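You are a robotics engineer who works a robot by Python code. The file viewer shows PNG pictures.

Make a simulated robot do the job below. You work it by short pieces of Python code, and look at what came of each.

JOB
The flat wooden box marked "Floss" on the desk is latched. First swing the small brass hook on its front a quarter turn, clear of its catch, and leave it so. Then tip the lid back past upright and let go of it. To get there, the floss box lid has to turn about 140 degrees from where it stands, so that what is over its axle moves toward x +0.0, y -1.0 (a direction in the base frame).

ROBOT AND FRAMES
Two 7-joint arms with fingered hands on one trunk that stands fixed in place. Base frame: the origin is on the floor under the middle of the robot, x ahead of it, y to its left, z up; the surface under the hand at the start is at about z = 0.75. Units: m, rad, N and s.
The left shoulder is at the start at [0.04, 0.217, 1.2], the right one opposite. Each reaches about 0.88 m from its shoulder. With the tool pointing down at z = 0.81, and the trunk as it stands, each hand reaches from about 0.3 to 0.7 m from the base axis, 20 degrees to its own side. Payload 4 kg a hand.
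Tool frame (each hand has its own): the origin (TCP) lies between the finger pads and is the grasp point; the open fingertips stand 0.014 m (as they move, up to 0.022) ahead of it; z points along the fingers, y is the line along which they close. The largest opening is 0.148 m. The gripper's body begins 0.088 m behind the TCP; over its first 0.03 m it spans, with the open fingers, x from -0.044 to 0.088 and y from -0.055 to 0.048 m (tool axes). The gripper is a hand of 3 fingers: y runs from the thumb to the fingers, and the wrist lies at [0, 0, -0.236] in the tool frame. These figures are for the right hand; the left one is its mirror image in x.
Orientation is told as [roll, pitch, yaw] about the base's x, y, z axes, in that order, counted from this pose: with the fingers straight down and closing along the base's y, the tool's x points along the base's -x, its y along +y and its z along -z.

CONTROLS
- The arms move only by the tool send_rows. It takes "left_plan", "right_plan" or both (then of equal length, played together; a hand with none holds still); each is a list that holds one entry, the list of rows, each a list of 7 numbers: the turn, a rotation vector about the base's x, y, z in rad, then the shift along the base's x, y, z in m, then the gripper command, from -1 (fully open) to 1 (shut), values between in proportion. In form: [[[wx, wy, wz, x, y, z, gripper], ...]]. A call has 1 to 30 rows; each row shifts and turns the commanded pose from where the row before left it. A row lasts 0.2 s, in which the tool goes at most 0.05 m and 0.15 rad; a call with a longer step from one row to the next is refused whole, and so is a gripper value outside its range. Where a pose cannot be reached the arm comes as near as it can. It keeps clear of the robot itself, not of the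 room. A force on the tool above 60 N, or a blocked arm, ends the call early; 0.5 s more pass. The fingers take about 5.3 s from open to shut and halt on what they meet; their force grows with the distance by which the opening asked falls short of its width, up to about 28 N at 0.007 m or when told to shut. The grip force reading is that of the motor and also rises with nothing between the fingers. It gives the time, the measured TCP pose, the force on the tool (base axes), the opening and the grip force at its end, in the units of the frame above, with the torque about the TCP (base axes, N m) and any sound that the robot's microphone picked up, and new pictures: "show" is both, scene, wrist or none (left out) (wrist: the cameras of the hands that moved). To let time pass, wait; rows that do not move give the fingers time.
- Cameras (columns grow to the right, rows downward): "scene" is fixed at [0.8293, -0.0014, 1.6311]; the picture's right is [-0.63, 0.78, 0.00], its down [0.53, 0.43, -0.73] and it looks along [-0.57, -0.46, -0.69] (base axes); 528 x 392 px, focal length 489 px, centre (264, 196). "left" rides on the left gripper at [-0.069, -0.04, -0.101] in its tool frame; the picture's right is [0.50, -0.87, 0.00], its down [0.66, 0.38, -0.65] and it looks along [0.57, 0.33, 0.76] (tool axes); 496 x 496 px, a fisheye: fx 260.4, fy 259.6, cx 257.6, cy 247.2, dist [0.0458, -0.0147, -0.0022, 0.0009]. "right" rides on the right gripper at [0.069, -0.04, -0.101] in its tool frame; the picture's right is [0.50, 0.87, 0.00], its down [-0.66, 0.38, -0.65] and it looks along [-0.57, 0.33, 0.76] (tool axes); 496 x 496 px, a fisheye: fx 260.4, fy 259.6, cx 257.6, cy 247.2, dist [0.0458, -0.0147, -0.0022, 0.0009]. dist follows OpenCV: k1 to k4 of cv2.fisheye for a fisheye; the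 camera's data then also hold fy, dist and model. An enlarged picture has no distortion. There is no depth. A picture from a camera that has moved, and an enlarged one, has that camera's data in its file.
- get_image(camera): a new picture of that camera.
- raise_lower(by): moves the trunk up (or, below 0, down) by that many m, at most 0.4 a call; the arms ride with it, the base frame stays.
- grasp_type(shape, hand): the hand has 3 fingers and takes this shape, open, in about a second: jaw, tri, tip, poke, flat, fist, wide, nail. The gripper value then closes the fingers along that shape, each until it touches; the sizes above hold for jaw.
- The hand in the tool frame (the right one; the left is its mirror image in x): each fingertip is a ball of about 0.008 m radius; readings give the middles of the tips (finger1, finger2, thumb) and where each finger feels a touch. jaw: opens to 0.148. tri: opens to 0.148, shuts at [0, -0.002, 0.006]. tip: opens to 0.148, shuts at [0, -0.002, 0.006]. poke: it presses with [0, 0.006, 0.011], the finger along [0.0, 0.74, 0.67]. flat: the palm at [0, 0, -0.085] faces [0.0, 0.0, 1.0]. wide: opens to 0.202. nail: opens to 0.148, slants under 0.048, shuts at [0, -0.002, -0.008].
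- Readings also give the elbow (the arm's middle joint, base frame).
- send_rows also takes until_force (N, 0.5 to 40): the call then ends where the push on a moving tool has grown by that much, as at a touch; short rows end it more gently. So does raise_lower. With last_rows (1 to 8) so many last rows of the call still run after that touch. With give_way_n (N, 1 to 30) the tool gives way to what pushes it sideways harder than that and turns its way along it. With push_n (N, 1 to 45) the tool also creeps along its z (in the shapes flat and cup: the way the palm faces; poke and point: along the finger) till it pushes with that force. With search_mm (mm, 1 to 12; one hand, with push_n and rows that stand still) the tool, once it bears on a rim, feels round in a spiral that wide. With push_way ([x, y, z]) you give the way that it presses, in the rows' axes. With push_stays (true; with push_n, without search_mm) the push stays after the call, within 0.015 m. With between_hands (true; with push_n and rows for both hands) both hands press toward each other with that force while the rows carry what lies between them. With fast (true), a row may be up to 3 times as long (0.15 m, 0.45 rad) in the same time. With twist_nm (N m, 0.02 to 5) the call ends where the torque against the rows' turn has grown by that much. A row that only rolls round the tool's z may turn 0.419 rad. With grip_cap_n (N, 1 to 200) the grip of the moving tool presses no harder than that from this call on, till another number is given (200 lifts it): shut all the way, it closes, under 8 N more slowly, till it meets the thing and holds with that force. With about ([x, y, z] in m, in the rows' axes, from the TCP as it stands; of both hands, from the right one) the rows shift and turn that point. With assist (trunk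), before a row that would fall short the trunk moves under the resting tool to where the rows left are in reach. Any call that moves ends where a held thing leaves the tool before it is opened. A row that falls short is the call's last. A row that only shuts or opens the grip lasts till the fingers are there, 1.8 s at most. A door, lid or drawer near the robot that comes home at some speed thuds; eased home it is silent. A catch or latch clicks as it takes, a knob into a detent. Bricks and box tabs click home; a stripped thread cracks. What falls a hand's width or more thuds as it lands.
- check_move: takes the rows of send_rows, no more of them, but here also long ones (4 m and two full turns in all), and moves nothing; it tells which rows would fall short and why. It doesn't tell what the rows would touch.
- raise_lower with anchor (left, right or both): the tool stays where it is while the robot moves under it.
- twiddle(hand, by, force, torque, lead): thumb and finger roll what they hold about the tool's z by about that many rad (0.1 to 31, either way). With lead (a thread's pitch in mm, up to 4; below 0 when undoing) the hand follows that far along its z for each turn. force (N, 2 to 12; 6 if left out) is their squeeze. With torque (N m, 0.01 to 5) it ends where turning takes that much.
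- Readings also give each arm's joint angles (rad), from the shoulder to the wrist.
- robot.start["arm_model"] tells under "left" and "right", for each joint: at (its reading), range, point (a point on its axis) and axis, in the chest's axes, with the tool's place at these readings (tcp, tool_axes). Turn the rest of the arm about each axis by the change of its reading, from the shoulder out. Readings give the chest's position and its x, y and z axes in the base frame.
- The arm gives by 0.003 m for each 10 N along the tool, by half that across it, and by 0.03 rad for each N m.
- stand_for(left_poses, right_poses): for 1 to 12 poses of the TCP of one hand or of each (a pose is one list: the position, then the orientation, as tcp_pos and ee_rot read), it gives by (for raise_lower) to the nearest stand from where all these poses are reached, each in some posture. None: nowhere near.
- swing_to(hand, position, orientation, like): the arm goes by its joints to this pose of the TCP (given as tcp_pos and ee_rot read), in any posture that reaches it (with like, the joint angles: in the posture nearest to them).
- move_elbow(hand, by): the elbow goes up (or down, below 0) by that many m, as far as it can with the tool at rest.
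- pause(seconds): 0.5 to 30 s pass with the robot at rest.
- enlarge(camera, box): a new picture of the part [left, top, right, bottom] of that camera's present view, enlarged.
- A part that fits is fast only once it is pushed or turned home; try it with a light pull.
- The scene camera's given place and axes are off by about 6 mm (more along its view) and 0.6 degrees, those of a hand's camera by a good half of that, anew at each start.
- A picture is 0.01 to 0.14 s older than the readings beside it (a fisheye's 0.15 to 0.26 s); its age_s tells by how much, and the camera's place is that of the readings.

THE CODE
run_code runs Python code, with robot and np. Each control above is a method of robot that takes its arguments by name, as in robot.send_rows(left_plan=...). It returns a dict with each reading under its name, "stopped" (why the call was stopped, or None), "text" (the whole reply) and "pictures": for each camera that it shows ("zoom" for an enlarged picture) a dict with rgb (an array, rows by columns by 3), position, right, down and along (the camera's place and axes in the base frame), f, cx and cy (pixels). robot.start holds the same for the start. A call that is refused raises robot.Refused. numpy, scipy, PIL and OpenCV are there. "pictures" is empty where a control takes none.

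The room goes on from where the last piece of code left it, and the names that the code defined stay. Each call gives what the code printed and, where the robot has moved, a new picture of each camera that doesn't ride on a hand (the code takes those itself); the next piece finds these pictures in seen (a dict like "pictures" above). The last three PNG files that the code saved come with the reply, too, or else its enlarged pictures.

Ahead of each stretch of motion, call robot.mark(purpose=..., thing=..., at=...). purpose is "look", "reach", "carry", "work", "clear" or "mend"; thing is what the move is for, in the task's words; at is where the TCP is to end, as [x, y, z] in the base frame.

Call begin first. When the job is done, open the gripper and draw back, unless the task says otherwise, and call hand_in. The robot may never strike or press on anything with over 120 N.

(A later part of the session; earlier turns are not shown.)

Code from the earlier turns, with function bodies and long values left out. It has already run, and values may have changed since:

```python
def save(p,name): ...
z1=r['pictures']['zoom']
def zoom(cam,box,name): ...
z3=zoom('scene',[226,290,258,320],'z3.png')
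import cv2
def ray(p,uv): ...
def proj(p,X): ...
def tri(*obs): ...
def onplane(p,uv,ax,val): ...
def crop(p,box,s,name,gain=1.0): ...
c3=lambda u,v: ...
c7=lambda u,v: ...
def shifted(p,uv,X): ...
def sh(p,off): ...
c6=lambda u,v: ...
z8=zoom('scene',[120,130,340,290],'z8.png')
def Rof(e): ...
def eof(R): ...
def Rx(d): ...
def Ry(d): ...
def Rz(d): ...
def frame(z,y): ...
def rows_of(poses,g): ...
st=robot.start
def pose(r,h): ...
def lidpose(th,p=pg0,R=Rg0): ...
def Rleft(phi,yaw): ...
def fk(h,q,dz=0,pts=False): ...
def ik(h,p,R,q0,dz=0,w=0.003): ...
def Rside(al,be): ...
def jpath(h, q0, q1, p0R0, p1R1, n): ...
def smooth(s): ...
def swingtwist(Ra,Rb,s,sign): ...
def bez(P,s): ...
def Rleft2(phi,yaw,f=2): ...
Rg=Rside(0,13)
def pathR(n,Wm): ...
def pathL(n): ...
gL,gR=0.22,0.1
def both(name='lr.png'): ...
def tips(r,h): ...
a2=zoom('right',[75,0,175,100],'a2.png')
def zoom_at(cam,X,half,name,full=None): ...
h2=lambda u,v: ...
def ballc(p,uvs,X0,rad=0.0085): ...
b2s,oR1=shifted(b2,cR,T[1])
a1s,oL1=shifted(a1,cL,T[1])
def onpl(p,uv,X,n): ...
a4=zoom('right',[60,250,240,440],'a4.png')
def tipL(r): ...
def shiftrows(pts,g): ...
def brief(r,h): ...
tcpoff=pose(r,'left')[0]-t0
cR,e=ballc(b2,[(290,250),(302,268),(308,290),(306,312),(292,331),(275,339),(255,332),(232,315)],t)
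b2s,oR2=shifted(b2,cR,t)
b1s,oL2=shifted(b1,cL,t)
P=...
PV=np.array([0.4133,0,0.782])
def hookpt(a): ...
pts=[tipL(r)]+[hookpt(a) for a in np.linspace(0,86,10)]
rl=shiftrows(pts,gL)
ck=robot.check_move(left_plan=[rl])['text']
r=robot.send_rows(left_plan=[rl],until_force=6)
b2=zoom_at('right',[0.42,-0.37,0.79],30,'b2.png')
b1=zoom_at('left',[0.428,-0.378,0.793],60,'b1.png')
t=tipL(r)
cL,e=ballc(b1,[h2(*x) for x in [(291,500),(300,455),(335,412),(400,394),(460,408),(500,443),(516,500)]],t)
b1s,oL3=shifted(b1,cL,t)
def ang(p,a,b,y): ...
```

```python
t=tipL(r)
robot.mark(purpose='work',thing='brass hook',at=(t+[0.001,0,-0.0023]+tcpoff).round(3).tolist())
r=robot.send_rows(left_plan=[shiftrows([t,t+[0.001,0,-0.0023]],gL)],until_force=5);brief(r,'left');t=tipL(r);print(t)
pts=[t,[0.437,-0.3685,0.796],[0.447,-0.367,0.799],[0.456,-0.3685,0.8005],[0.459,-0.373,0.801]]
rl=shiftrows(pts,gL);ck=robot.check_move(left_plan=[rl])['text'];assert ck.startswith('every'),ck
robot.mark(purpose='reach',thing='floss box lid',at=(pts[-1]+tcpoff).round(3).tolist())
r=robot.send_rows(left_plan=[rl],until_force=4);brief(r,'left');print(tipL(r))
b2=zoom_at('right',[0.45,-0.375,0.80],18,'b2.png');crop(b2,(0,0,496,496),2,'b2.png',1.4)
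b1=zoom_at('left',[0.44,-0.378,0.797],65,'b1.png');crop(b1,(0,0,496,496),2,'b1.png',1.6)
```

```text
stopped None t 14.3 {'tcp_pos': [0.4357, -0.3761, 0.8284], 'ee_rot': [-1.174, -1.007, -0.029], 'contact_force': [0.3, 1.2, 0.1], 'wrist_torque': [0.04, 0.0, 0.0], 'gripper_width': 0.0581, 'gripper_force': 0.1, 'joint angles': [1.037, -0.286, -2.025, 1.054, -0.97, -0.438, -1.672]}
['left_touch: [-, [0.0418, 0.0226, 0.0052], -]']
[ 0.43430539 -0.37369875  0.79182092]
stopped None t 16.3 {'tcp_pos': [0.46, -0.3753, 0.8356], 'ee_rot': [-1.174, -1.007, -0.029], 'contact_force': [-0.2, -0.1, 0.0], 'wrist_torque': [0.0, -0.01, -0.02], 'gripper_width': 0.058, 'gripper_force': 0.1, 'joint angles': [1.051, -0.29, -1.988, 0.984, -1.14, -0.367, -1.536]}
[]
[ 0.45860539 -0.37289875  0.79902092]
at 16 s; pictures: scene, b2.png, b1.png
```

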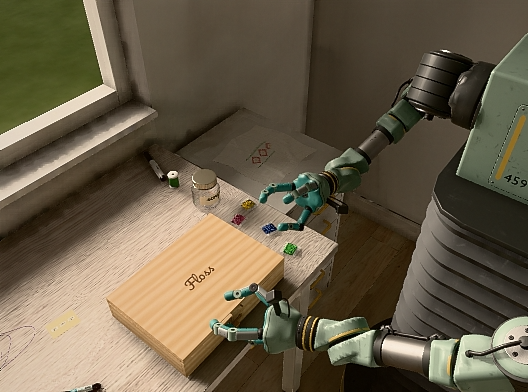

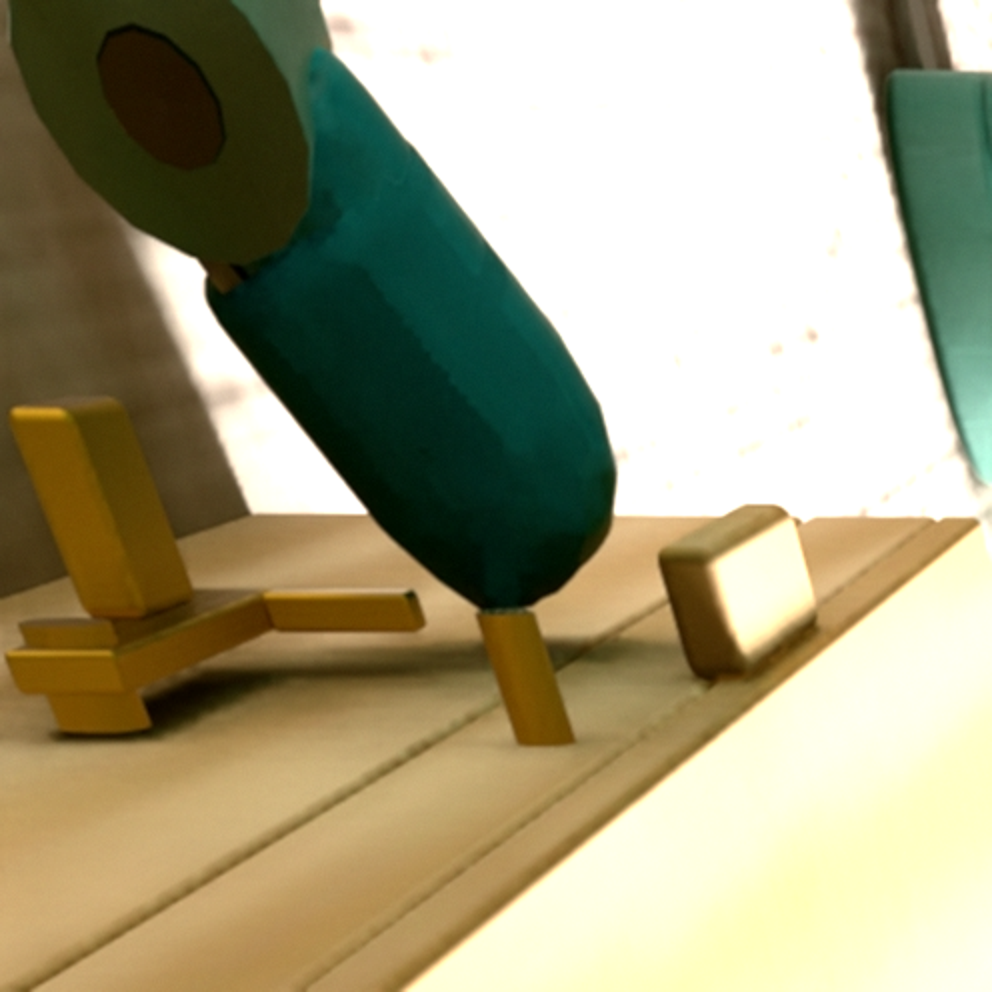

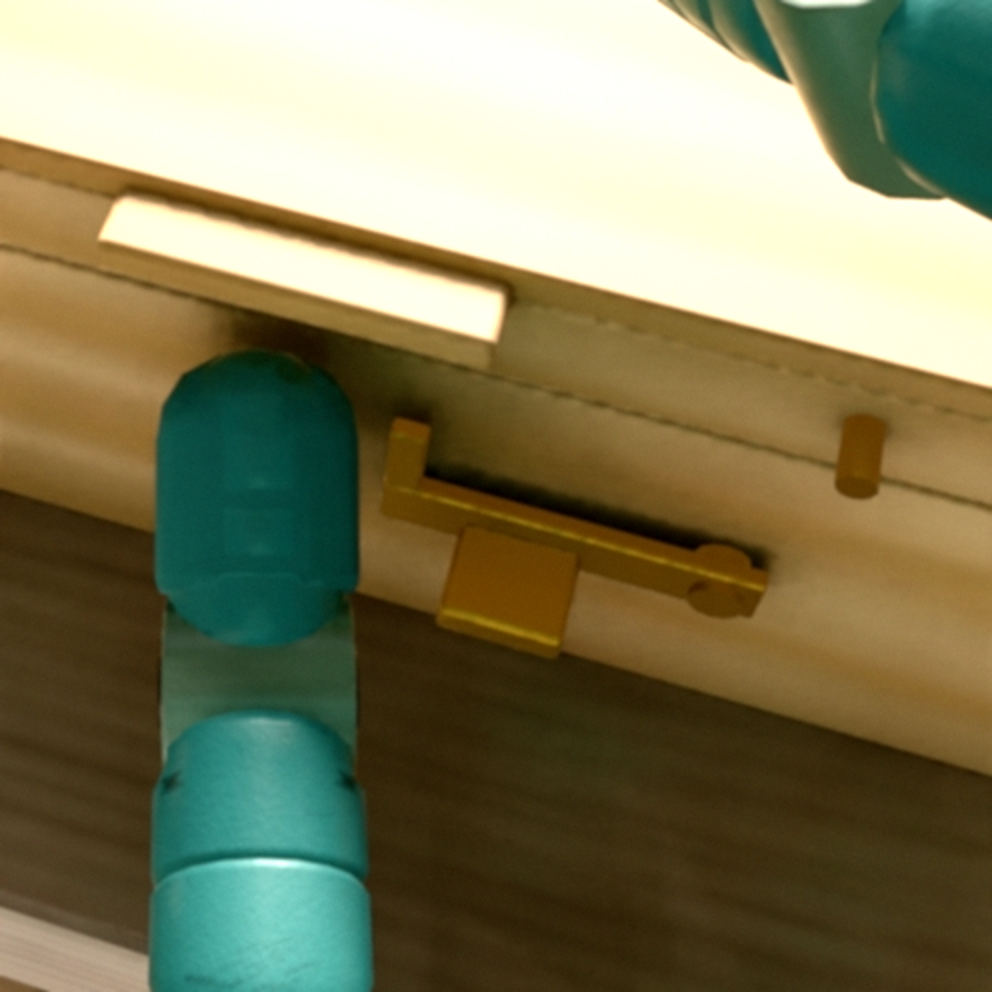

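```python
t=tipL(r)
cL,e=ballc(b1,[h2(*x) for x in [(156,450),(162,410),(185,374),(225,354),(255,350),(320,370),(350,400),(357,440)]],t);print(e)
b1s,oL3=shifted(b1,cL,t)
print('arm',ang(b1s,(753,617),(382,512),-0.380)[2],'seam',ang(b1s,(990,505),(5,246),-0.384)[2])
cR,e=ballc(b2,[h2(*x) for x in [(600,405),(616,470),(610,530),(560,587),(520,608),(480,607),(430,570)]],t);print(e)
b2s,oR3=shifted(b2,cR,t);print(oR3)
print('tab -x',tri((b1s,h2(497,343)),(b2s,h2(708,558))),'bot',tri((b1s,h2(490,370)),(b2s,h2(658,553))),'+x',tri((b1s,h2(97,241)),(b2s,h2(788,506))))
print('ball front',onplane(b2s,h2(505,609),0,t[0]),'tab root',onplane(b2s,h2(700,679),0,0.437),onplane(b2s,h2(818,627),0,0.473))
for x in (0.26,0.263,0.266):
    print(x,onplane(sh(a4,oR2),(350,127),0,x),onplane(sh(a4,oR2),(377,123),0,x),onplane(sh(a2,oR2),(329,411),0,x))
print('jar top',onplane(sh(a4,oR2),(436,280),0,0.19))
SA=sh(z1,shifted(z3,c3(385,345),[0.4076,-0.3779,0.8095])[1])
for uv in [(284,45),(429,133),(231,334),(80,212)]: print(onplane(SA,uv,2,0.8195))
```

```text
[ 0.1  0.2  0.2 -0.1 -0.3 -0.   0.4  0.1]
arm 90.0 seam 90.33080336529265
[ 0.6  0.2 -0.2 -0.7  0.1  0.6  0.3]
[ 0.00058297 -0.00287422  0.00320945]
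tab -x (array([ 0.4407, -0.3776,  0.8161]), [0.0002, 0.0002]) bot (array([ 0.4408, -0.3773,  0.8128]), [0.0002, 0.0002]) +x (array([ 0.4737, -0.377 ,  0.8166]), [0.0001, 0.0001])
ball front [ 0.4586 -0.3815  0.7971] tab root [ 0.437  -0.3835  0.8138] [ 0.473  -0.3838  0.8165]
0.26 [ 0.26   -0.6085  0.801 ] [ 0.26   -0.6091  0.8172] [ 0.26   -0.3845  0.8027]
0.263 [ 0.263  -0.614   0.7993] [ 0.263  -0.6147  0.8159] [ 0.263  -0.3852  0.8011]
0.266 [ 0.266  -0.6195  0.7976] [ 0.266  -0.6202  0.8146] [ 0.266  -0.3859  0.7995]
jar top [ 0.19   -0.7239  0.8354]
[ 0.2641 -0.6017  0.8195]
[ 0.2635 -0.3843  0.8195]
[ 0.5661 -0.3828  0.8195]
[ 0.5685 -0.5986  0.8195]
at 16 s; pictures: none, as the robot has not moved
```

```python
H=np.array([0,-0.603,0.802]);b0=np.array([0.458,-0.3753,0.805])
liftpt=lambda th:H+Rx(th)@(b0-H)
print(robot.check_move(left_plan=[shiftrows([tipL(r)]+[liftpt(a) for a in range(0,33,4)],gL)])['text'].split('\n')[0])
pts=[tipL(r),b0-[0,0,0.002]]+[liftpt(a) for a in (0.7,2,4,6,8,10)]
robot.mark(purpose='work',thing='floss box lid',at=(liftpt(30)+tcpoff).round(3).tolist())
r=robot.send_rows(left_plan=[shiftrows(pts,gL)],until_force=7);brief(r,'left');print(tipL(r),pts[-1])
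b2=zoom_at('right',tipL(r)+[0,-0.01,0],40,'b2.png')
L2,R2=both()
```

```text
every row is in reach
stopped None t 18.7 {'tcp_pos': [0.4588, -0.3822, 0.8827], 'ee_rot': [-1.171, -1.006, -0.032], 'contact_force': [0.7, 2.1, -0.5], 'wrist_torque': [0.04, -0.04, 0.03], 'gripper_width': 0.0577, 'gripper_force': 0.0, 'joint angles': [1.187, -0.288, -2.025, 1.131, -0.775, -0.426, -1.744]}
['left_touch: [-, [0.0301, 0.0137, 0.012], -]']
[ 0.45737175 -0.37973832  0.84612624] [ 0.458      -0.37928022  0.84449411]
at 19 s; pictures: scene, b2.png, lr.png
```

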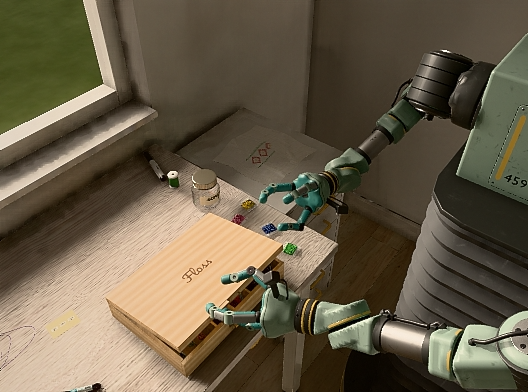

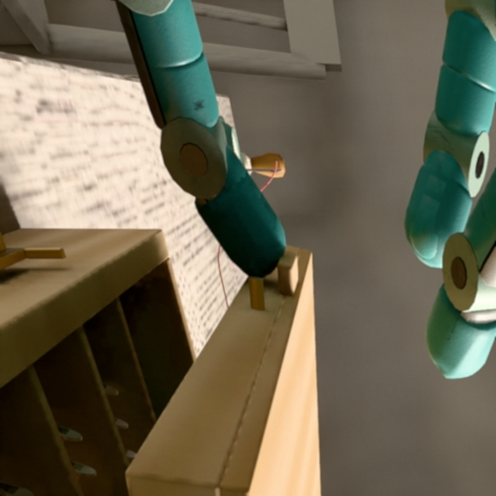

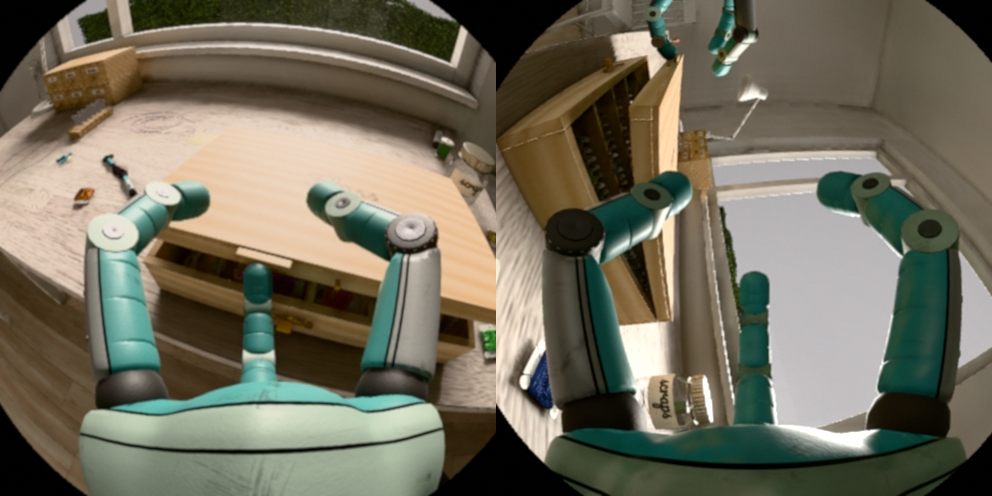

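```python
pts=[tipL(r)]+[liftpt(a) for a in np.linspace(12.5,30,8)]
r=robot.send_rows(left_plan=[shiftrows(pts,gL)],until_force=7);brief(r,'left');print(tipL(r),pts[-1]);brief(r,'right')
b2=zoom_at('right',tipL(r)+[0,-0.01,0],50,'b2.png')
L2,R2=both()
b3=zoom('scene',[90,150,350,390],'b3.png')
```

```text
stopped None t 22.5 {'tcp_pos': [0.46, -0.4085, 0.9552], 'ee_rot': [-1.174, -1.008, -0.031], 'contact_force': [-0.6, 0.4, -0.5], 'wrist_torque': [0.08, -0.02, -0.01], 'gripper_width': 0.0571, 'gripper_force': 0.1, 'joint angles': [1.388, -0.356, -2.049, 1.199, -0.476, -0.463, -1.81]}
['left_touch: [-, [0.0298, 0.0138, 0.0124], -]']
[ 0.45864675 -0.4060971   0.91861947] [ 0.458      -0.40730602  0.91844808]
stopped None t 22.5 {'tcp_pos': [0.2101, -0.4398, 0.8941], 'ee_rot': [1.795, 0.519, -1.573], 'contact_force': [0.4, -0.7, 0.7], 'wrist_torque': [0.03, -0.01, 0.0], 'gripper_width': 0.0664, 'gripper_force': 0.0, 'joint angles': [-1.031, 0.291, 0.422, 1.991, -2.604, -0.801, -2.178]}
['left_touch: [-, [0.0298, 0.0138, 0.0124], -]']
at 23 s; pictures: scene, b2.png, lr.png, b3.png
```

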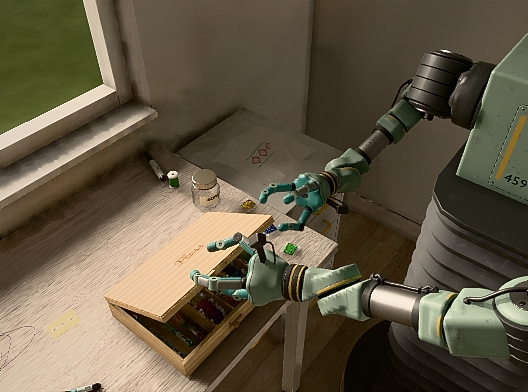

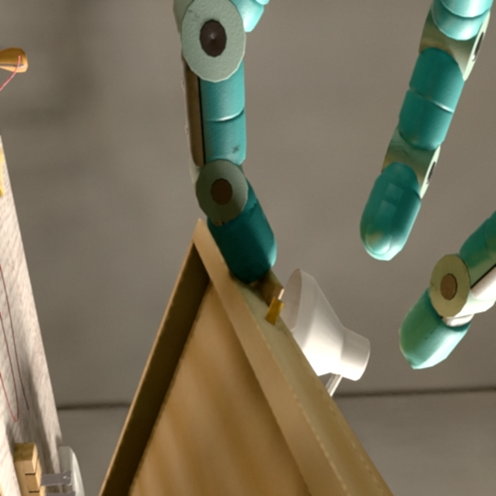

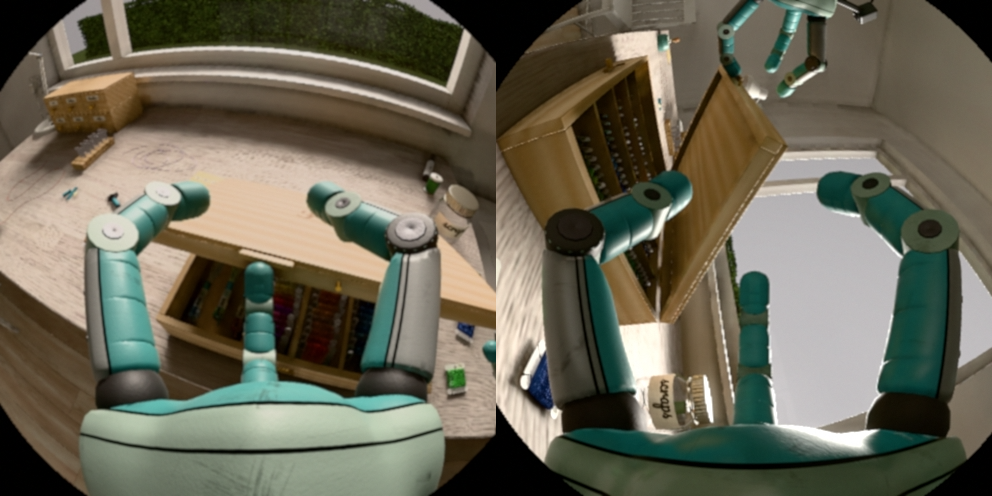

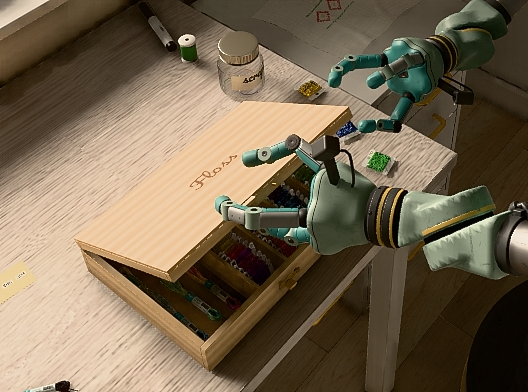

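```python
d1=zoom('right',[150,110,380,340],'d1.png');crop(d1,(0,0,496,496),2,'d1.png',1.3)
TR=tips(r,'right');print(TR.round(4),[(2*proj(d1,X)).round(0) for X in TR])
d2=zoom('right',[130,285,190,345],'d2.png');crop(d2,(0,0,496,496),1,'d2.png',1.3)
```

```text
[[ 0.2111 -0.4187  0.9315]
 [ 0.2111 -0.4809  0.8957]
 [ 0.2248 -0.4199  0.8603]] [array([771., 385.]), array([473., 725.]), array([180., 387.])]
at 23 s; pictures: d1.png, d2.png
```

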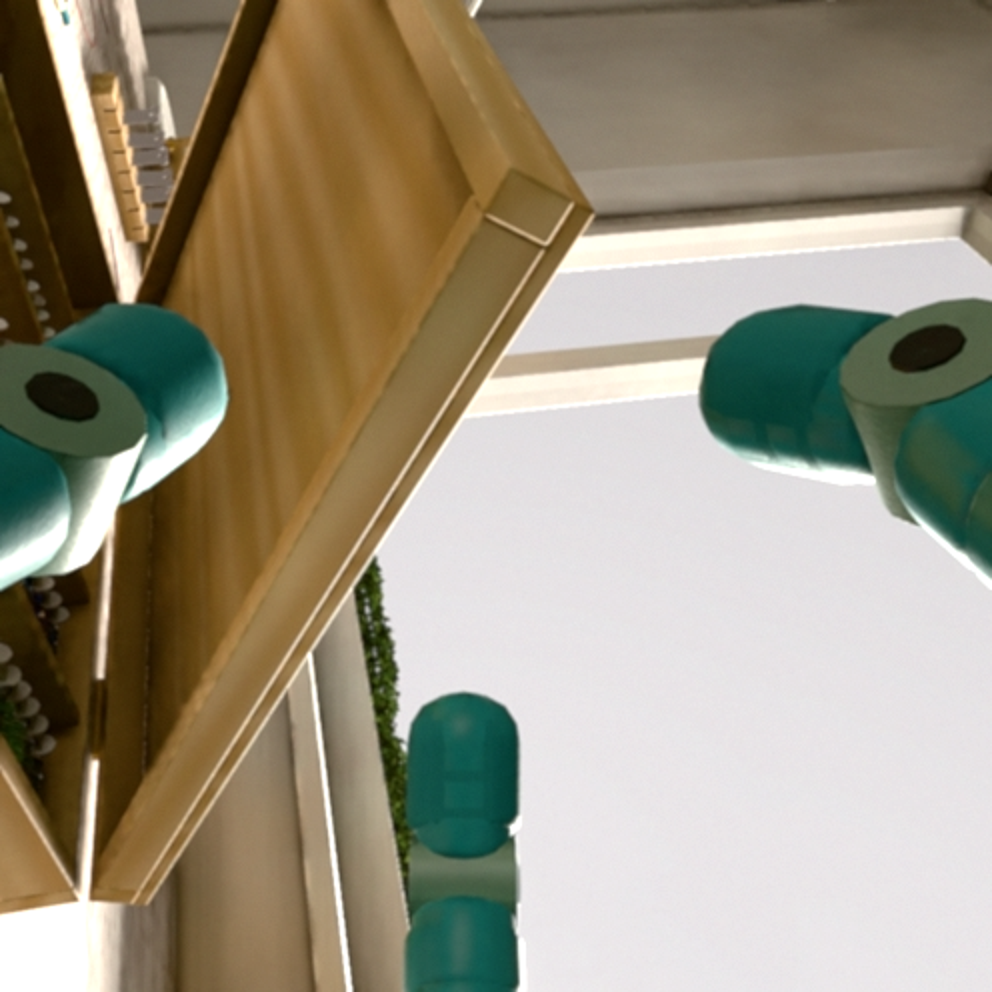

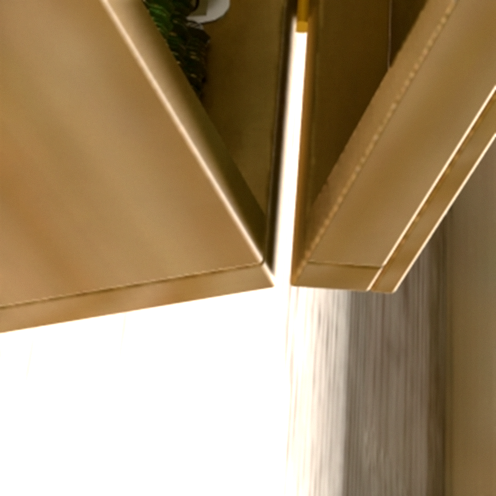

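```python
for x in (0.257,0.26,0.263):
    ft=onplane(d1,h2(595,213),0,x);fb=onplane(d1,h2(513,167),0,x);bb=onplane(d2,(291,285),0,x);bt=onplane(d2,(394,292),0,x);body=onplane(d2,(274,286),0,x);w=onplane(d1,h2(485,212),0,x);pl=onplane(d1,h2(572,202),0,x)
    d=fb-bb;print(x,ft,fb,bb,bt,body,'len',np.linalg.norm(d).round(4),'ang',np.degrees(np.arctan2(d[2],d[1])).round(1),'wall',np.linalg.norm(w-fb).round(4),'plate',np.linalg.norm(pl-ft).round(4),'h',np.linalg.norm(fb-ft).round(4))
    M=(np.eye(3)-Rx(30))[1:,1:];print('   hinge',np.linalg.solve(M,(bb-Rx(30)@(body+[0,0,0.0004]))[1:]))
offS2=shifted(z3,c3(385,345),[0.4076,-0.3779,0.8095])[1]
print('jar top',tri((sh(z8,offS2),(202,116)),(sh(a4,oR2),(436,280)),(sh(L2,oL2),(461,200))))
print('sill',tri((sh(st['pictures']['scene'],offS2),(158,112)),(L2,(472,127))))
print('corner',tri((sh(b3,offS2),(349,106)),(sh(d1,oR2),h2(595,213))))
```

```text
0.257 [ 0.257  -0.4177  0.9224] [ 0.257  -0.4099  0.9092] [ 0.257  -0.6028  0.7999] [ 0.257  -0.6105  0.8136] [ 0.257  -0.6022  0.7975] len 0.2217 ang 29.5 wall 0.0075 plate 0.0043 h 0.0153
   hinge [-0.60623205  0.79778038]
0.26 [ 0.26   -0.4192  0.9235] [ 0.26   -0.4112  0.9099] [ 0.26   -0.6083  0.7983] [ 0.26   -0.6163  0.8123] [ 0.26   -0.6078  0.7959] len 0.2265 ang 29.5 wall 0.0076 plate 0.0044 h 0.0158
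   hinge [-0.61178205  0.79636699]
0.263 [ 0.263  -0.4207  0.9245] [ 0.263  -0.4125  0.9107] [ 0.263  -0.6139  0.7966] [ 0.263  -0.622   0.8109] [ 0.263  -0.6133  0.7942] len 0.2315 ang 29.5 wall 0.0078 plate 0.0045 h 0.0161
   hinge [-0.61733205  0.79448038]
jar top (array([ 0.19  , -0.695 ,  0.8312]), [0.0027, 0.009, 0.01])
sill (array([ 0.1126, -0.9382,  0.8808]), [0.0022, 0.0022])
corner (array([ 0.2605, -0.4215,  0.9259]), [0.0008, 0.0008])
at 23 s; pictures: none, as the robot has not moved
```

```python
H=np.array([0,-0.607,0.801]);pg=H+[0.285,0.19,0.016]
p0,R0m=pose(r,'right');goal=lidpose(30,pg,Rg)[0];print(goal)
pts=[bez([p0,goal-[0.05,0,0],goal],1-(1-s)**1.5) for s in np.linspace(0,1,7)]
ps=[(p,R0m) for p in pts]+[lidpose(t,pg,Rg) for t in range(40,151,10)]
print(robot.check_move(right_plan=[rows_of(ps,gR)])['text'].split('\n')[0])
rr=shiftrows(pts,gR)
robot.mark(purpose='reach',thing='floss box lid',at=goal.round(3).tolist())
r=robot.send_rows(right_plan=[rr],until_force=5);brief(r,'right')
assert r['stopped'] is None and np.linalg.norm(pose(r,'right')[0]-goal)<0.005
r=robot.send_rows(right_plan=[[[0,0,0,0,0,0,1.0]]*3],grip_cap_n=6);brief(r,'right');print(r['right_fingertips'],r['left_contact_force'])
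L2,R2=both()
b3=zoom('scene',[90,150,350,390],'b3.png')
```

```text
[ 0.285      -0.45045517  0.90985641]
every row is in reach
stopped None t 26.4 {'tcp_pos': [0.2888, -0.452, 0.9093], 'ee_rot': [1.795, 0.519, -1.573], 'contact_force': [-0.2, 0.2, -0.3], 'wrist_torque': [0.01, -0.02, -0.02], 'gripper_width': 0.0664, 'gripper_force': 0.0, 'joint angles': [-0.869, 0.38, 0.412, 2.042, -2.548, -0.543, -2.356]}
['left_touch: [-, [0.0289, 0.0135, 0.0092], -]']
stopped None t 29.5 {'tcp_pos': [0.2893, -0.4521, 0.9092], 'ee_rot': [1.795, 0.519, -1.573], 'contact_force': [1.3, 0.3, 0.6], 'wrist_torque': [-0.02, 0.0, 0.0], 'gripper_width': 0.0065, 'gripper_force': 6.3, 'joint angles': [-0.867, 0.38, 0.412, 2.042, -2.548, -0.541, -2.356]}
['left_touch: [-, [0.0285, 0.0144, 0.0095], -]', 'right_touch: [-, -, [0.0003, -0.0076, 0.0072]]']
[[0.0067, 0.003, 0.0046], [-0.0067, 0.003, 0.0059], [-0.0002, -0.0142, 0.0048]] [-0.2, 0.4, -0.5]
at 30 s; pictures: scene, lr.png, b3.png
```

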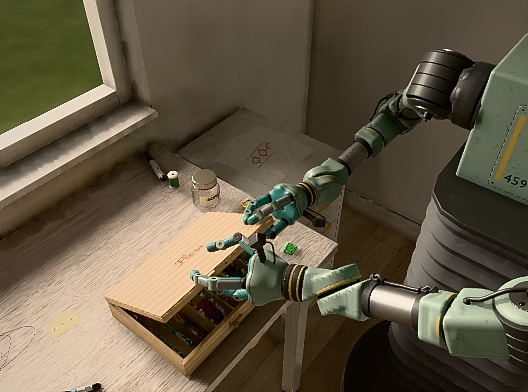

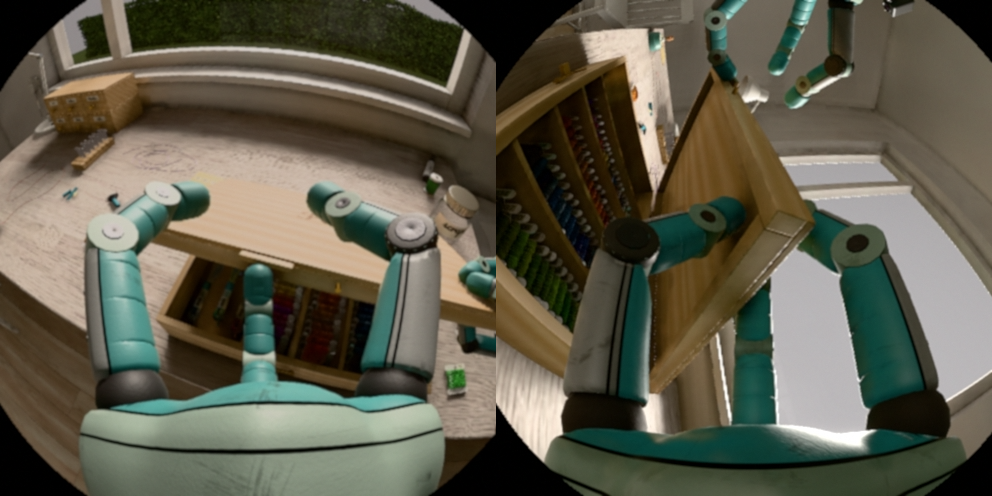

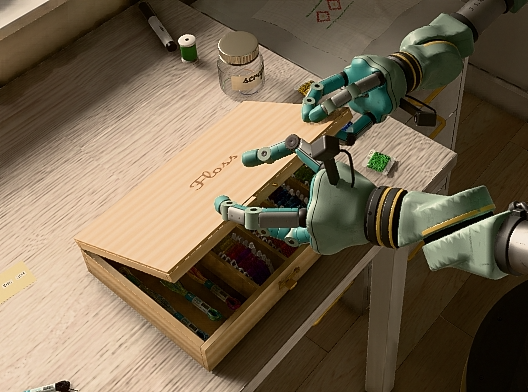

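```python
p0=pose(r,'left')[0];goal=np.array([0.45,-0.22,1.0])
pts=[bez([p0,p0+[0,0.08,0.0],goal],smooth(s)) for s in np.linspace(0,1,11)]
rl=shiftrows(pts,gL)
for row in rl[2:]: row[6]=-1.0
ck=robot.check_move(left_plan=[rl])['text'];assert ck.startswith('every'),ck
robot.mark(purpose='clear',thing='floss box lid',at=goal.tolist())
r=robot.send_rows(left_plan=[rl]);brief(r,'left');brief(r,'right')
assert 'right_touch' in r['text'] and r['right_gripper_width']<0.012
pG,RG=pose(r,'right')
arc=lambda th:(H+Rx(th-30)@(pG-H),Rx(th-30)@RG)
print(robot.check_move(right_plan=[rows_of([arc(t) for t in range(30,151,5)],1)])['text'].split('\n')[0])
rr=rows_of([arc(t) for t in [30,32,35.5]+list(range(40,91,5))],1)
ck=robot.check_move(right_plan=[rr])['text'];assert ck.startswith('every'),ck
robot.mark(purpose='work',thing='floss box lid',at=arc(140)[0].round(3).tolist())
r=robot.send_rows(right_plan=[rr]);brief(r,'right');print(arc(90)[0],r['right_fingertips'])
L2,R2=both()
b3=zoom('scene',[70,130,350,390],'b3.png')
```

```text
stopped None t 32.1 {'tcp_pos': [0.4518, -0.2217, 1.0021], 'ee_rot': [-1.174, -1.009, -0.031], 'contact_force': [0.5, -1.1, -0.3], 'wrist_torque': [0.03, -0.01, 0.0], 'gripper_width': 0.1478, 'gripper_force': 0.1, 'joint angles': [1.571, 0.145, -2.087, 1.904, -0.401, -0.674, -1.859]}
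['right_touch: [-, -, [0.0003, -0.0079, 0.0068]]']
stopped None t 32.1 {'tcp_pos': [0.2893, -0.4521, 0.9091], 'ee_rot': [1.795, 0.519, -1.573], 'contact_force': [2.5, 0.5, 0.2], 'wrist_torque': [-0.01, 0.01, 0.03], 'gripper_width': 0.0065, 'gripper_force': 5.9, 'joint angles': [-0.867, 0.382, 0.412, 2.039, -2.546, -0.545, -2.353]}
['right_touch: [-, -, [0.0003, -0.0079, 0.0068]]']
every row is in reach
stopped None t 35.4 {'tcp_pos': [0.2872, -0.6217, 0.9877], 'ee_rot': [-0.901, 1.566, 2.016], 'contact_force': [1.2, -0.2, -0.6], 'wrist_torque': [0.01, 0.01, -0.01], 'gripper_width': 0.0065, 'gripper_force': 5.5, 'joint angles': [-1.169, 0.719, 0.834, 1.977, -2.108, -0.328, -1.346]}
['right_touch: [-, -, [0.0, -0.0068, 0.0071]]']
[ 0.2893     -0.62316735  0.98919734] [[0.0067, 0.003, 0.0046], [-0.0057, 0.0027, 0.0052], [-0.0002, -0.0142, 0.0048]]
at 35 s; pictures: scene, lr.png, b3.png
```

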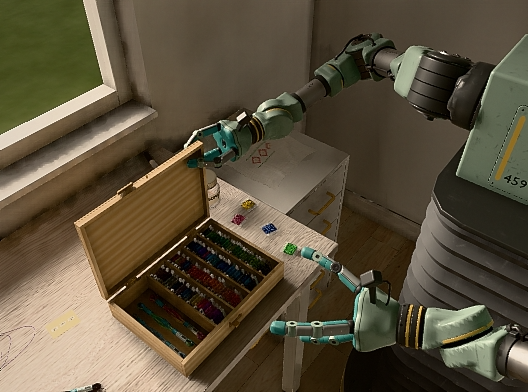

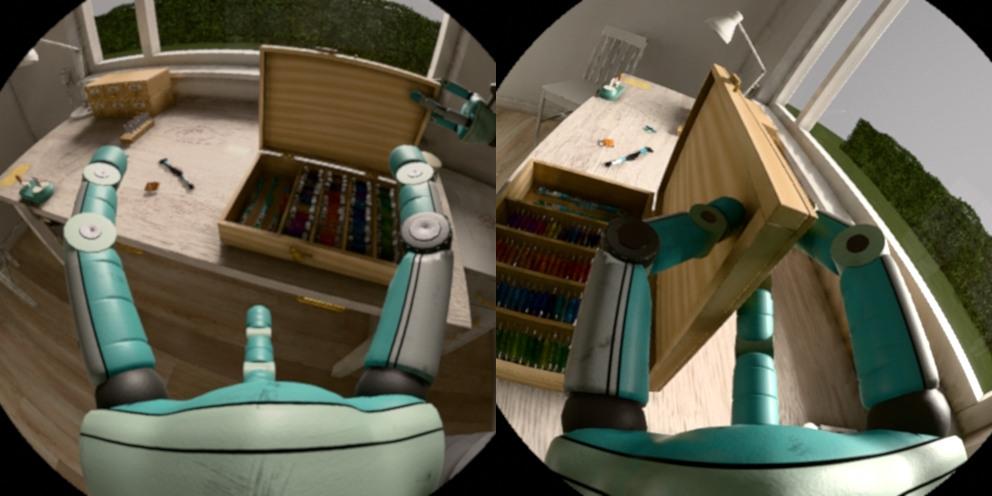

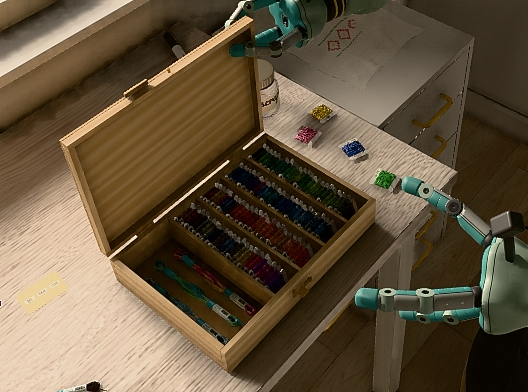

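```python
rr=rows_of([arc(t) for t in [90,94,99,104,109,114,119,123,127,130]],1)
ck=robot.check_move(right_plan=[rr])['text'];assert ck.startswith('every'),ck
r=robot.send_rows(right_plan=[rr]);brief(r,'right');print(arc(130)[0],r['right_fingertips'])
L2,R2=both()
b3=zoom('scene',[20,110,320,390],'b3.png')
```

```text
stopped None t 37.7 {'tcp_pos': [0.2875, -0.7401, 0.9332], 'ee_rot': [-1.35, 0.875, 1.569], 'contact_force': [-0.3, 1.0, -2.6], 'wrist_torque': [-0.03, -0.02, 0.04], 'gripper_width': 0.0066, 'gripper_force': 6.2, 'joint angles': [-1.159, 0.977, 0.756, 1.401, -2.545, -0.644, 0.103]}
['right_touch: [-, -, [-0.0003, -0.0068, 0.0064]]']
[ 0.2893     -0.74035582  0.93477535] [[0.0059, 0.0041, 0.0053], [-0.0063, 0.0031, 0.0057], [0.0, -0.0137, 0.0045]]
at 38 s; pictures: scene, lr.png, b3.png
```

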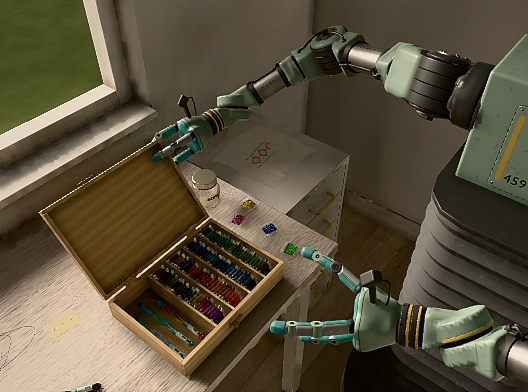

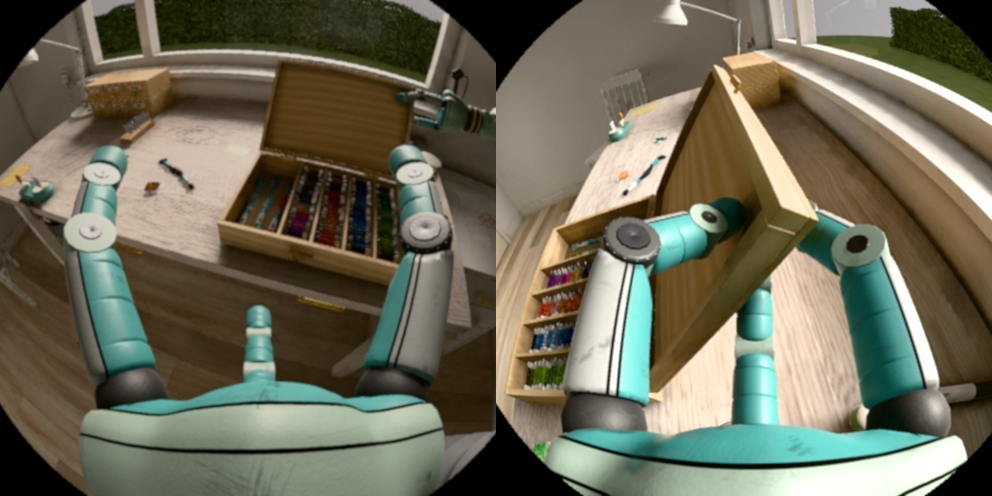

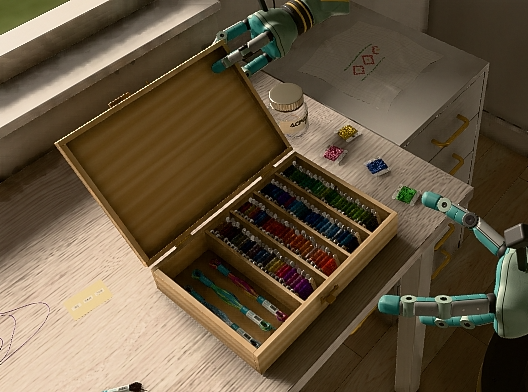

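```python
rr=rows_of([arc(t) for t in [130,132,134,136,137.5,139,140]],1)
ck=robot.check_move(right_plan=[rr])['text'];assert ck.startswith('every'),ck
r=robot.send_rows(right_plan=[rr],until_force=2.5);brief(r,'right');print(arc(140)[0],r['right_fingertips'])
def thof(p): return 30+np.degrees(np.arctan2(*(p-H)[[2,1]])-np.arctan2(*(pG-H)[[2,1]]))
print(thof(pose(r,'right')[0]))
L2,R2=both()
b3=zoom('scene',[20,110,320,390],'b3.png')
```

```text
stopped stopped in row 6 (right hand): the force on the tool changed by as much as was asked; the commanded pose now lies on the row's line, as far along as the tool got t 40.8 {'tcp_pos': [0.2892, -0.7612, 0.908], 'ee_rot': [-1.347, 0.702, 1.568], 'contact_force': [1.0, -1.7, 0.8], 'wrist_torque': [-0.01, -0.01, 0.01], 'gripper_width': 0.0066, 'gripper_force': 5.7, 'joint angles': [-1.101, 1.065, 0.609, 1.21, -2.457, -0.799, 0.325]}
['right_touch: [-, -, [-0.0001, -0.0067, 0.0073]]', "stopped in row 6 (right hand): the force on the tool changed by as much as was asked; the commanded pose now lies on the row's line, as far along as the tool got"]
[ 0.2893     -0.76155969  0.90958601] [[0.0059, 0.0041, 0.0053], [-0.0059, 0.004, 0.0055], [0.0, -0.0137, 0.0045]]
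140.33304724757724
at 41 s; pictures: scene, lr.png, b3.png
```

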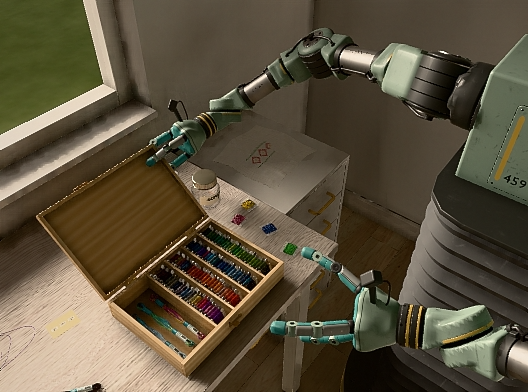

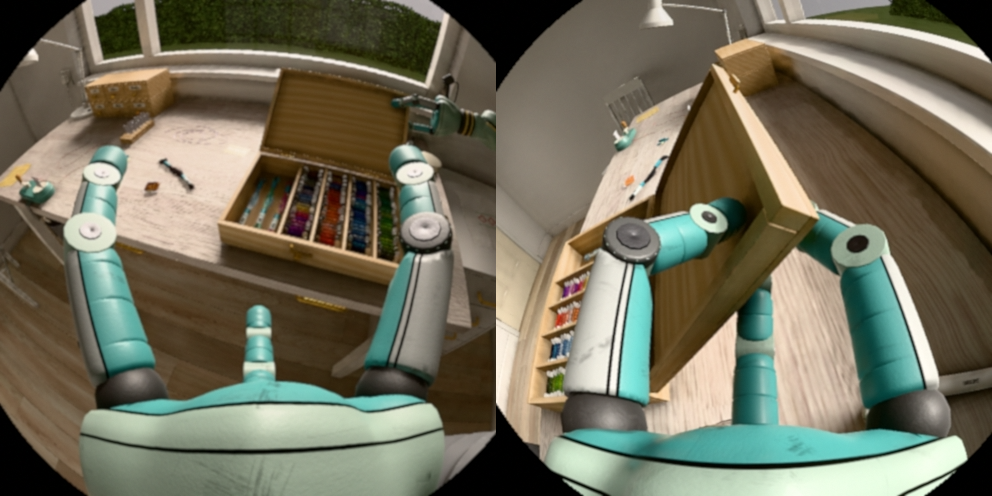

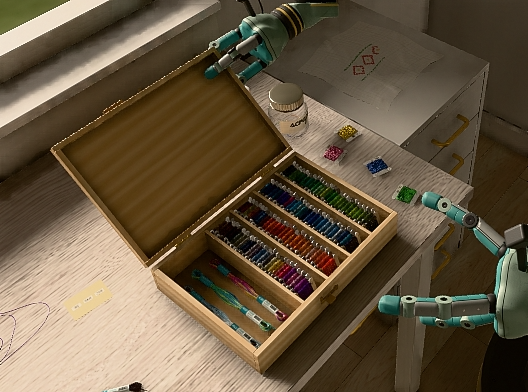

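```python
robot.mark(purpose='clear',thing='floss box lid',at=[0.19,-0.72,1.03])
r=robot.send_rows(right_plan=[[[0,0,0,0,0,0,0.27]]]);brief(r,'right');print(r['right_fingertips'],tips(r,'right').round(3))
L2,R2=both()
b3=zoom('scene',[20,110,320,390],'b3.png')
```

```text
stopped None t 42.2 {'tcp_pos': [0.2888, -0.7614, 0.9079], 'ee_rot': [-1.345, 0.702, 1.568], 'contact_force': [-0.2, -1.4, -0.3], 'wrist_torque': [0.02, 0.01, 0.0], 'gripper_width': 0.0563, 'gripper_force': 0.1, 'joint angles': [-1.101, 1.065, 0.609, 1.21, -2.457, -0.799, 0.326]}
['right_touch: [[0.0328, 0.0144, 0.0035], -, -]']
[[0.0367, 0.0202, 0.0056], [-0.0308, 0.0183, 0.0063], [0.0002, -0.036, 0.0062]] [[ 0.29  -0.803  0.916]
 [ 0.291 -0.75   0.873]
 [ 0.303 -0.74   0.934]]
at 42 s; pictures: scene, lr.png, b3.png
```

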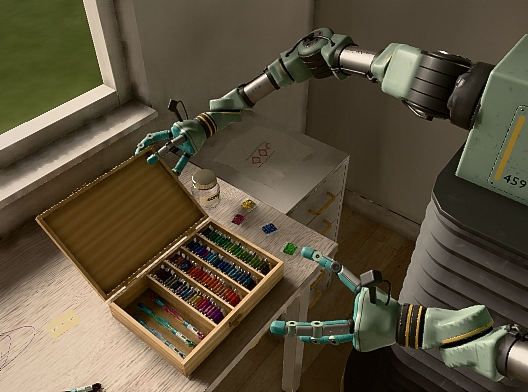

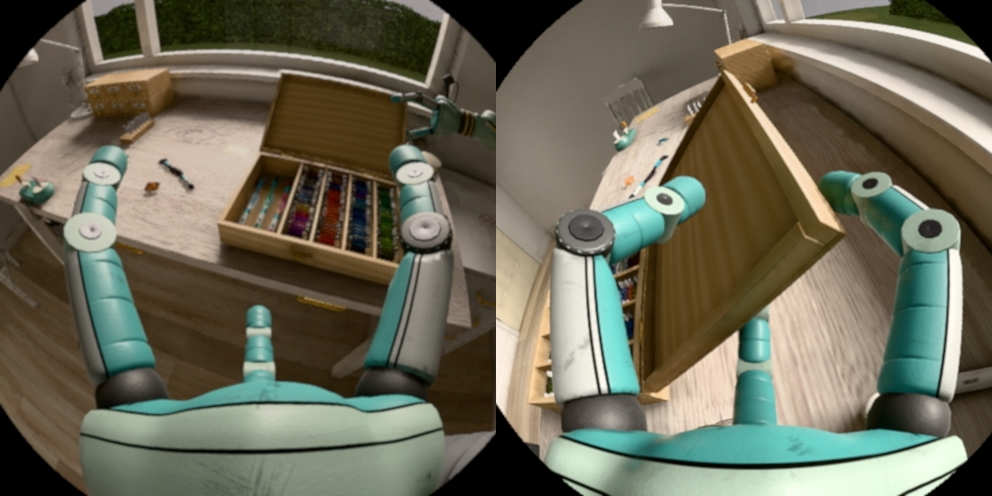

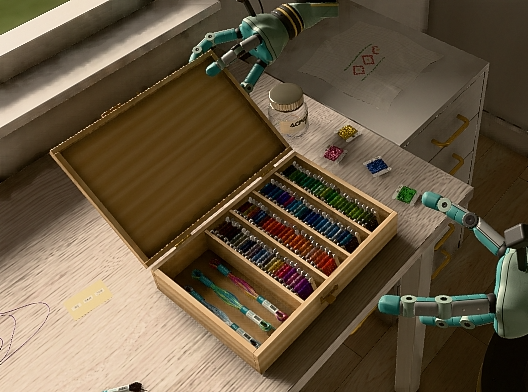

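```python
e1=zoom('scene',[125,110,235,220],'e1.png')
e2=zoom('left',[380,85,470,175],'e2.png')
e3=zoom('right',[190,150,420,380],'e3.png')
def lidang(p,uv,x):
    X=onplane(p,uv,0,x);d=X-H;return X,np.hypot(d[1],d[2]).round(3),np.degrees(np.arctan2(d[2],d[1])).round(1)
for uv in ((63,143),(56,149),(55,151)): print(lidang(sh(b3,offS2),uv,0.567))
for z in (0.82,0.83,0.84): print(onplane(sh(z8,offS2),(202,116),2,z))
print(onplane(sh(z8,offS2),(209,176),2,0.752))
```

```text
(array([ 0.567 , -0.7271,  0.9805]), np.float64(0.216), np.float64(123.8))
(array([ 0.567 , -0.7625,  0.9461]), np.float64(0.213), np.float64(137.0))
(array([ 0.567 , -0.7699,  0.9374]), np.float64(0.212), np.float64(140.1))
[ 0.1794 -0.7027  0.82  ]
[ 0.1872 -0.6941  0.83  ]
[ 0.195  -0.6854  0.84  ]
[ 0.1934 -0.6866  0.752 ]
at 42 s; pictures: e1.png, e2.png, e3.png
```

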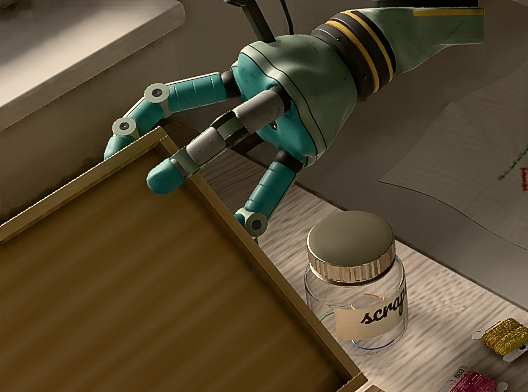

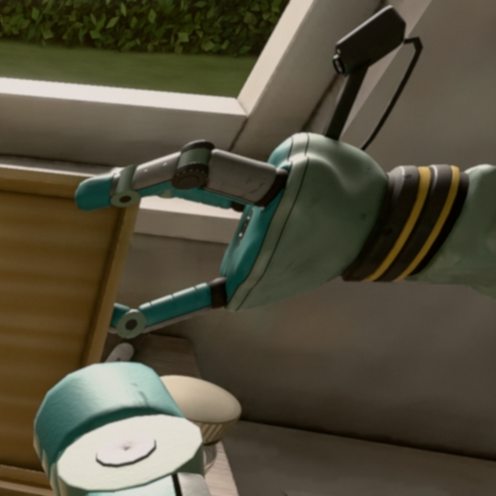

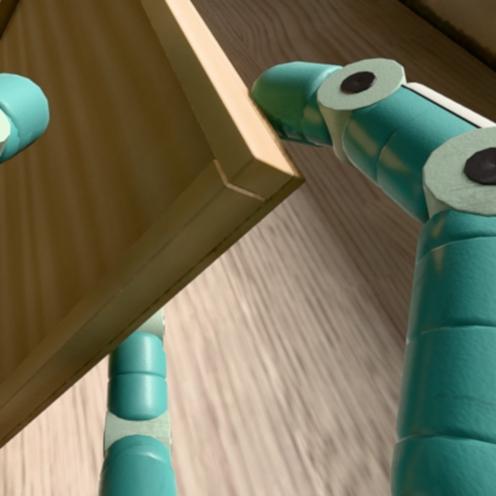

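```python
pN,RN=pose(r,'right');arc2=lambda d:(H+Rx(d)@(pN-H),Rx(d)@RN)
rr=rows_of([arc2(d) for d in (0,0.75,1.5,2.25,3)],0.27)
ck=robot.check_move(right_plan=[rr])['text'];assert ck.startswith('every'),ck
robot.mark(purpose='work',thing='floss box lid',at=arc2(3)[0].round(3).tolist())
b3old=b3
r=robot.send_rows(right_plan=[rr]);brief(r,'right');print(r['right_fingertips'],tips(r,'right').round(3))
e3=zoom('right',[190,150,420,380],'e3.png')
b3=zoom('scene',[20,110,320,390],'b3.png')
def shiftpx(a,b,box):
    l,t,rr_,bb=box;g=lambda p:cv2.cvtColor(np.asarray(p['rgb']).astype(np.uint8),cv2.COLOR_RGB2GRAY)
    c=np.array([[[(l+rr_)/2,(t+bb)/2]]],np.float32)
    return (cv2.calcOpticalFlowPyrLK(g(a),g(b),c,None,winSize=(rr_-l,bb-t),maxLevel=1)[0]-c).ravel().round(2)
print('lid',shiftpx(b3old,b3,(48,140,70,162)),'body',shiftpx(b3old,b3,(245,345,275,375)))
```

```text
stopped None t 44.0 {'tcp_pos': [0.2885, -0.766, 0.8994], 'ee_rot': [-1.347, 0.644, 1.567], 'contact_force': [-0.4, 0.0, -1.5], 'wrist_torque': [0.04, -0.02, 0.02], 'gripper_width': 0.0532, 'gripper_force': 0.1, 'joint angles': [-1.066, 1.091, 0.548, 1.145, -2.433, -0.853, 0.405]}
['right_touch: [[0.0313, 0.0103, 0.0049], -, -]']
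[[0.0306, 0.0178, 0.0058], [-0.0308, 0.0183, 0.0063], [0.0002, -0.036, 0.0062]] [[ 0.29  -0.802  0.903]
 [ 0.291 -0.753  0.866]
 [ 0.303 -0.746  0.926]]
lid [-0.27  2.18] body [ 0.01 -0.03]
at 44 s; pictures: scene, e3.png, b3.png
```

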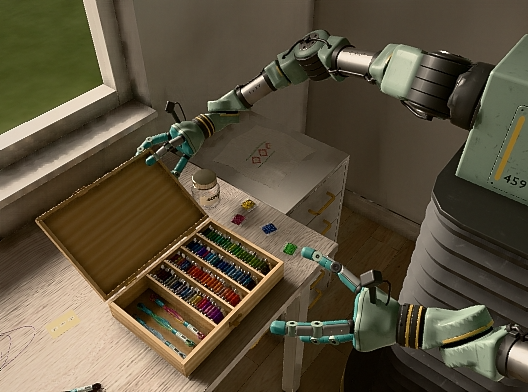

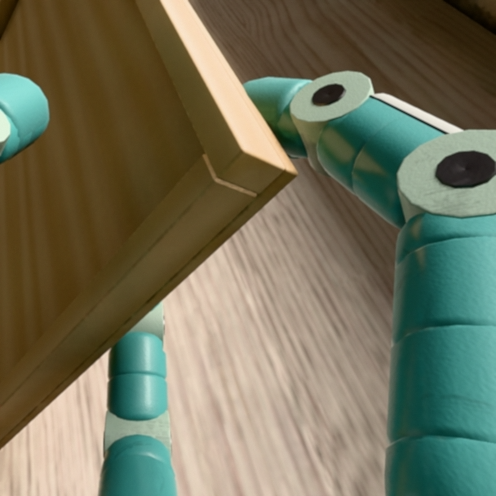

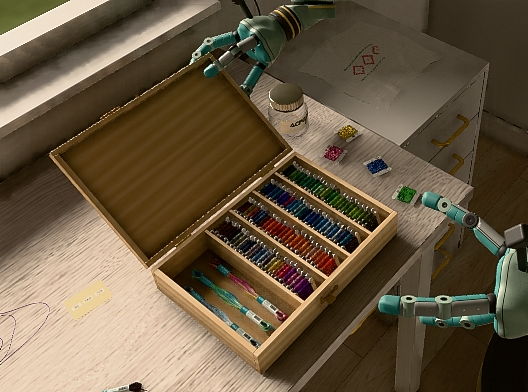

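```python
rr=rows_of([arc2(d) for d in (3,4,5,6,6.8)],0.27)
ck=robot.check_move(right_plan=[rr])['text'];assert ck.startswith('every'),ck
robot.mark(purpose='work',thing='floss box lid',at=arc2(6.8)[0].round(3).tolist())
b3old=b3
r=robot.send_rows(right_plan=[rr]);brief(r,'right');print(r['right_fingertips'],tips(r,'right').round(3))
e3=zoom('right',[190,150,420,380],'e3.png')
e2=zoom('left',[380,85,470,175],'e2.png')
b3=zoom('scene',[20,110,320,390],'b3.png')
print('lid',shiftpx(b3old,b3,(48,142,70,164)),'body',shiftpx(b3old,b3,(245,345,275,375)))
```

```text
stopped None t 45.5 {'tcp_pos': [0.2882, -0.7731, 0.8888], 'ee_rot': [-1.341, 0.584, 1.572], 'contact_force': [0.1, -0.9, -0.6], 'wrist_torque': [0.03, 0.02, -0.02], 'gripper_width': 0.0532, 'gripper_force': 0.0, 'joint angles': [-1.004, 1.121, 0.456, 1.056, -2.412, -0.922, 0.503]}
['right_touch: [[0.0309, 0.0097, 0.004], -, -]']
[[0.0297, 0.0174, 0.0062], [-0.0308, 0.0183, 0.0063], [0.0002, -0.036, 0.0062]] [[ 0.29  -0.808  0.89 ]
 [ 0.29  -0.758  0.856]
 [ 0.302 -0.755  0.917]]
lid [-0.13  3.57] body [ 0. -0.]
at 45 s; pictures: scene, e3.png, e2.png, b3.png
```

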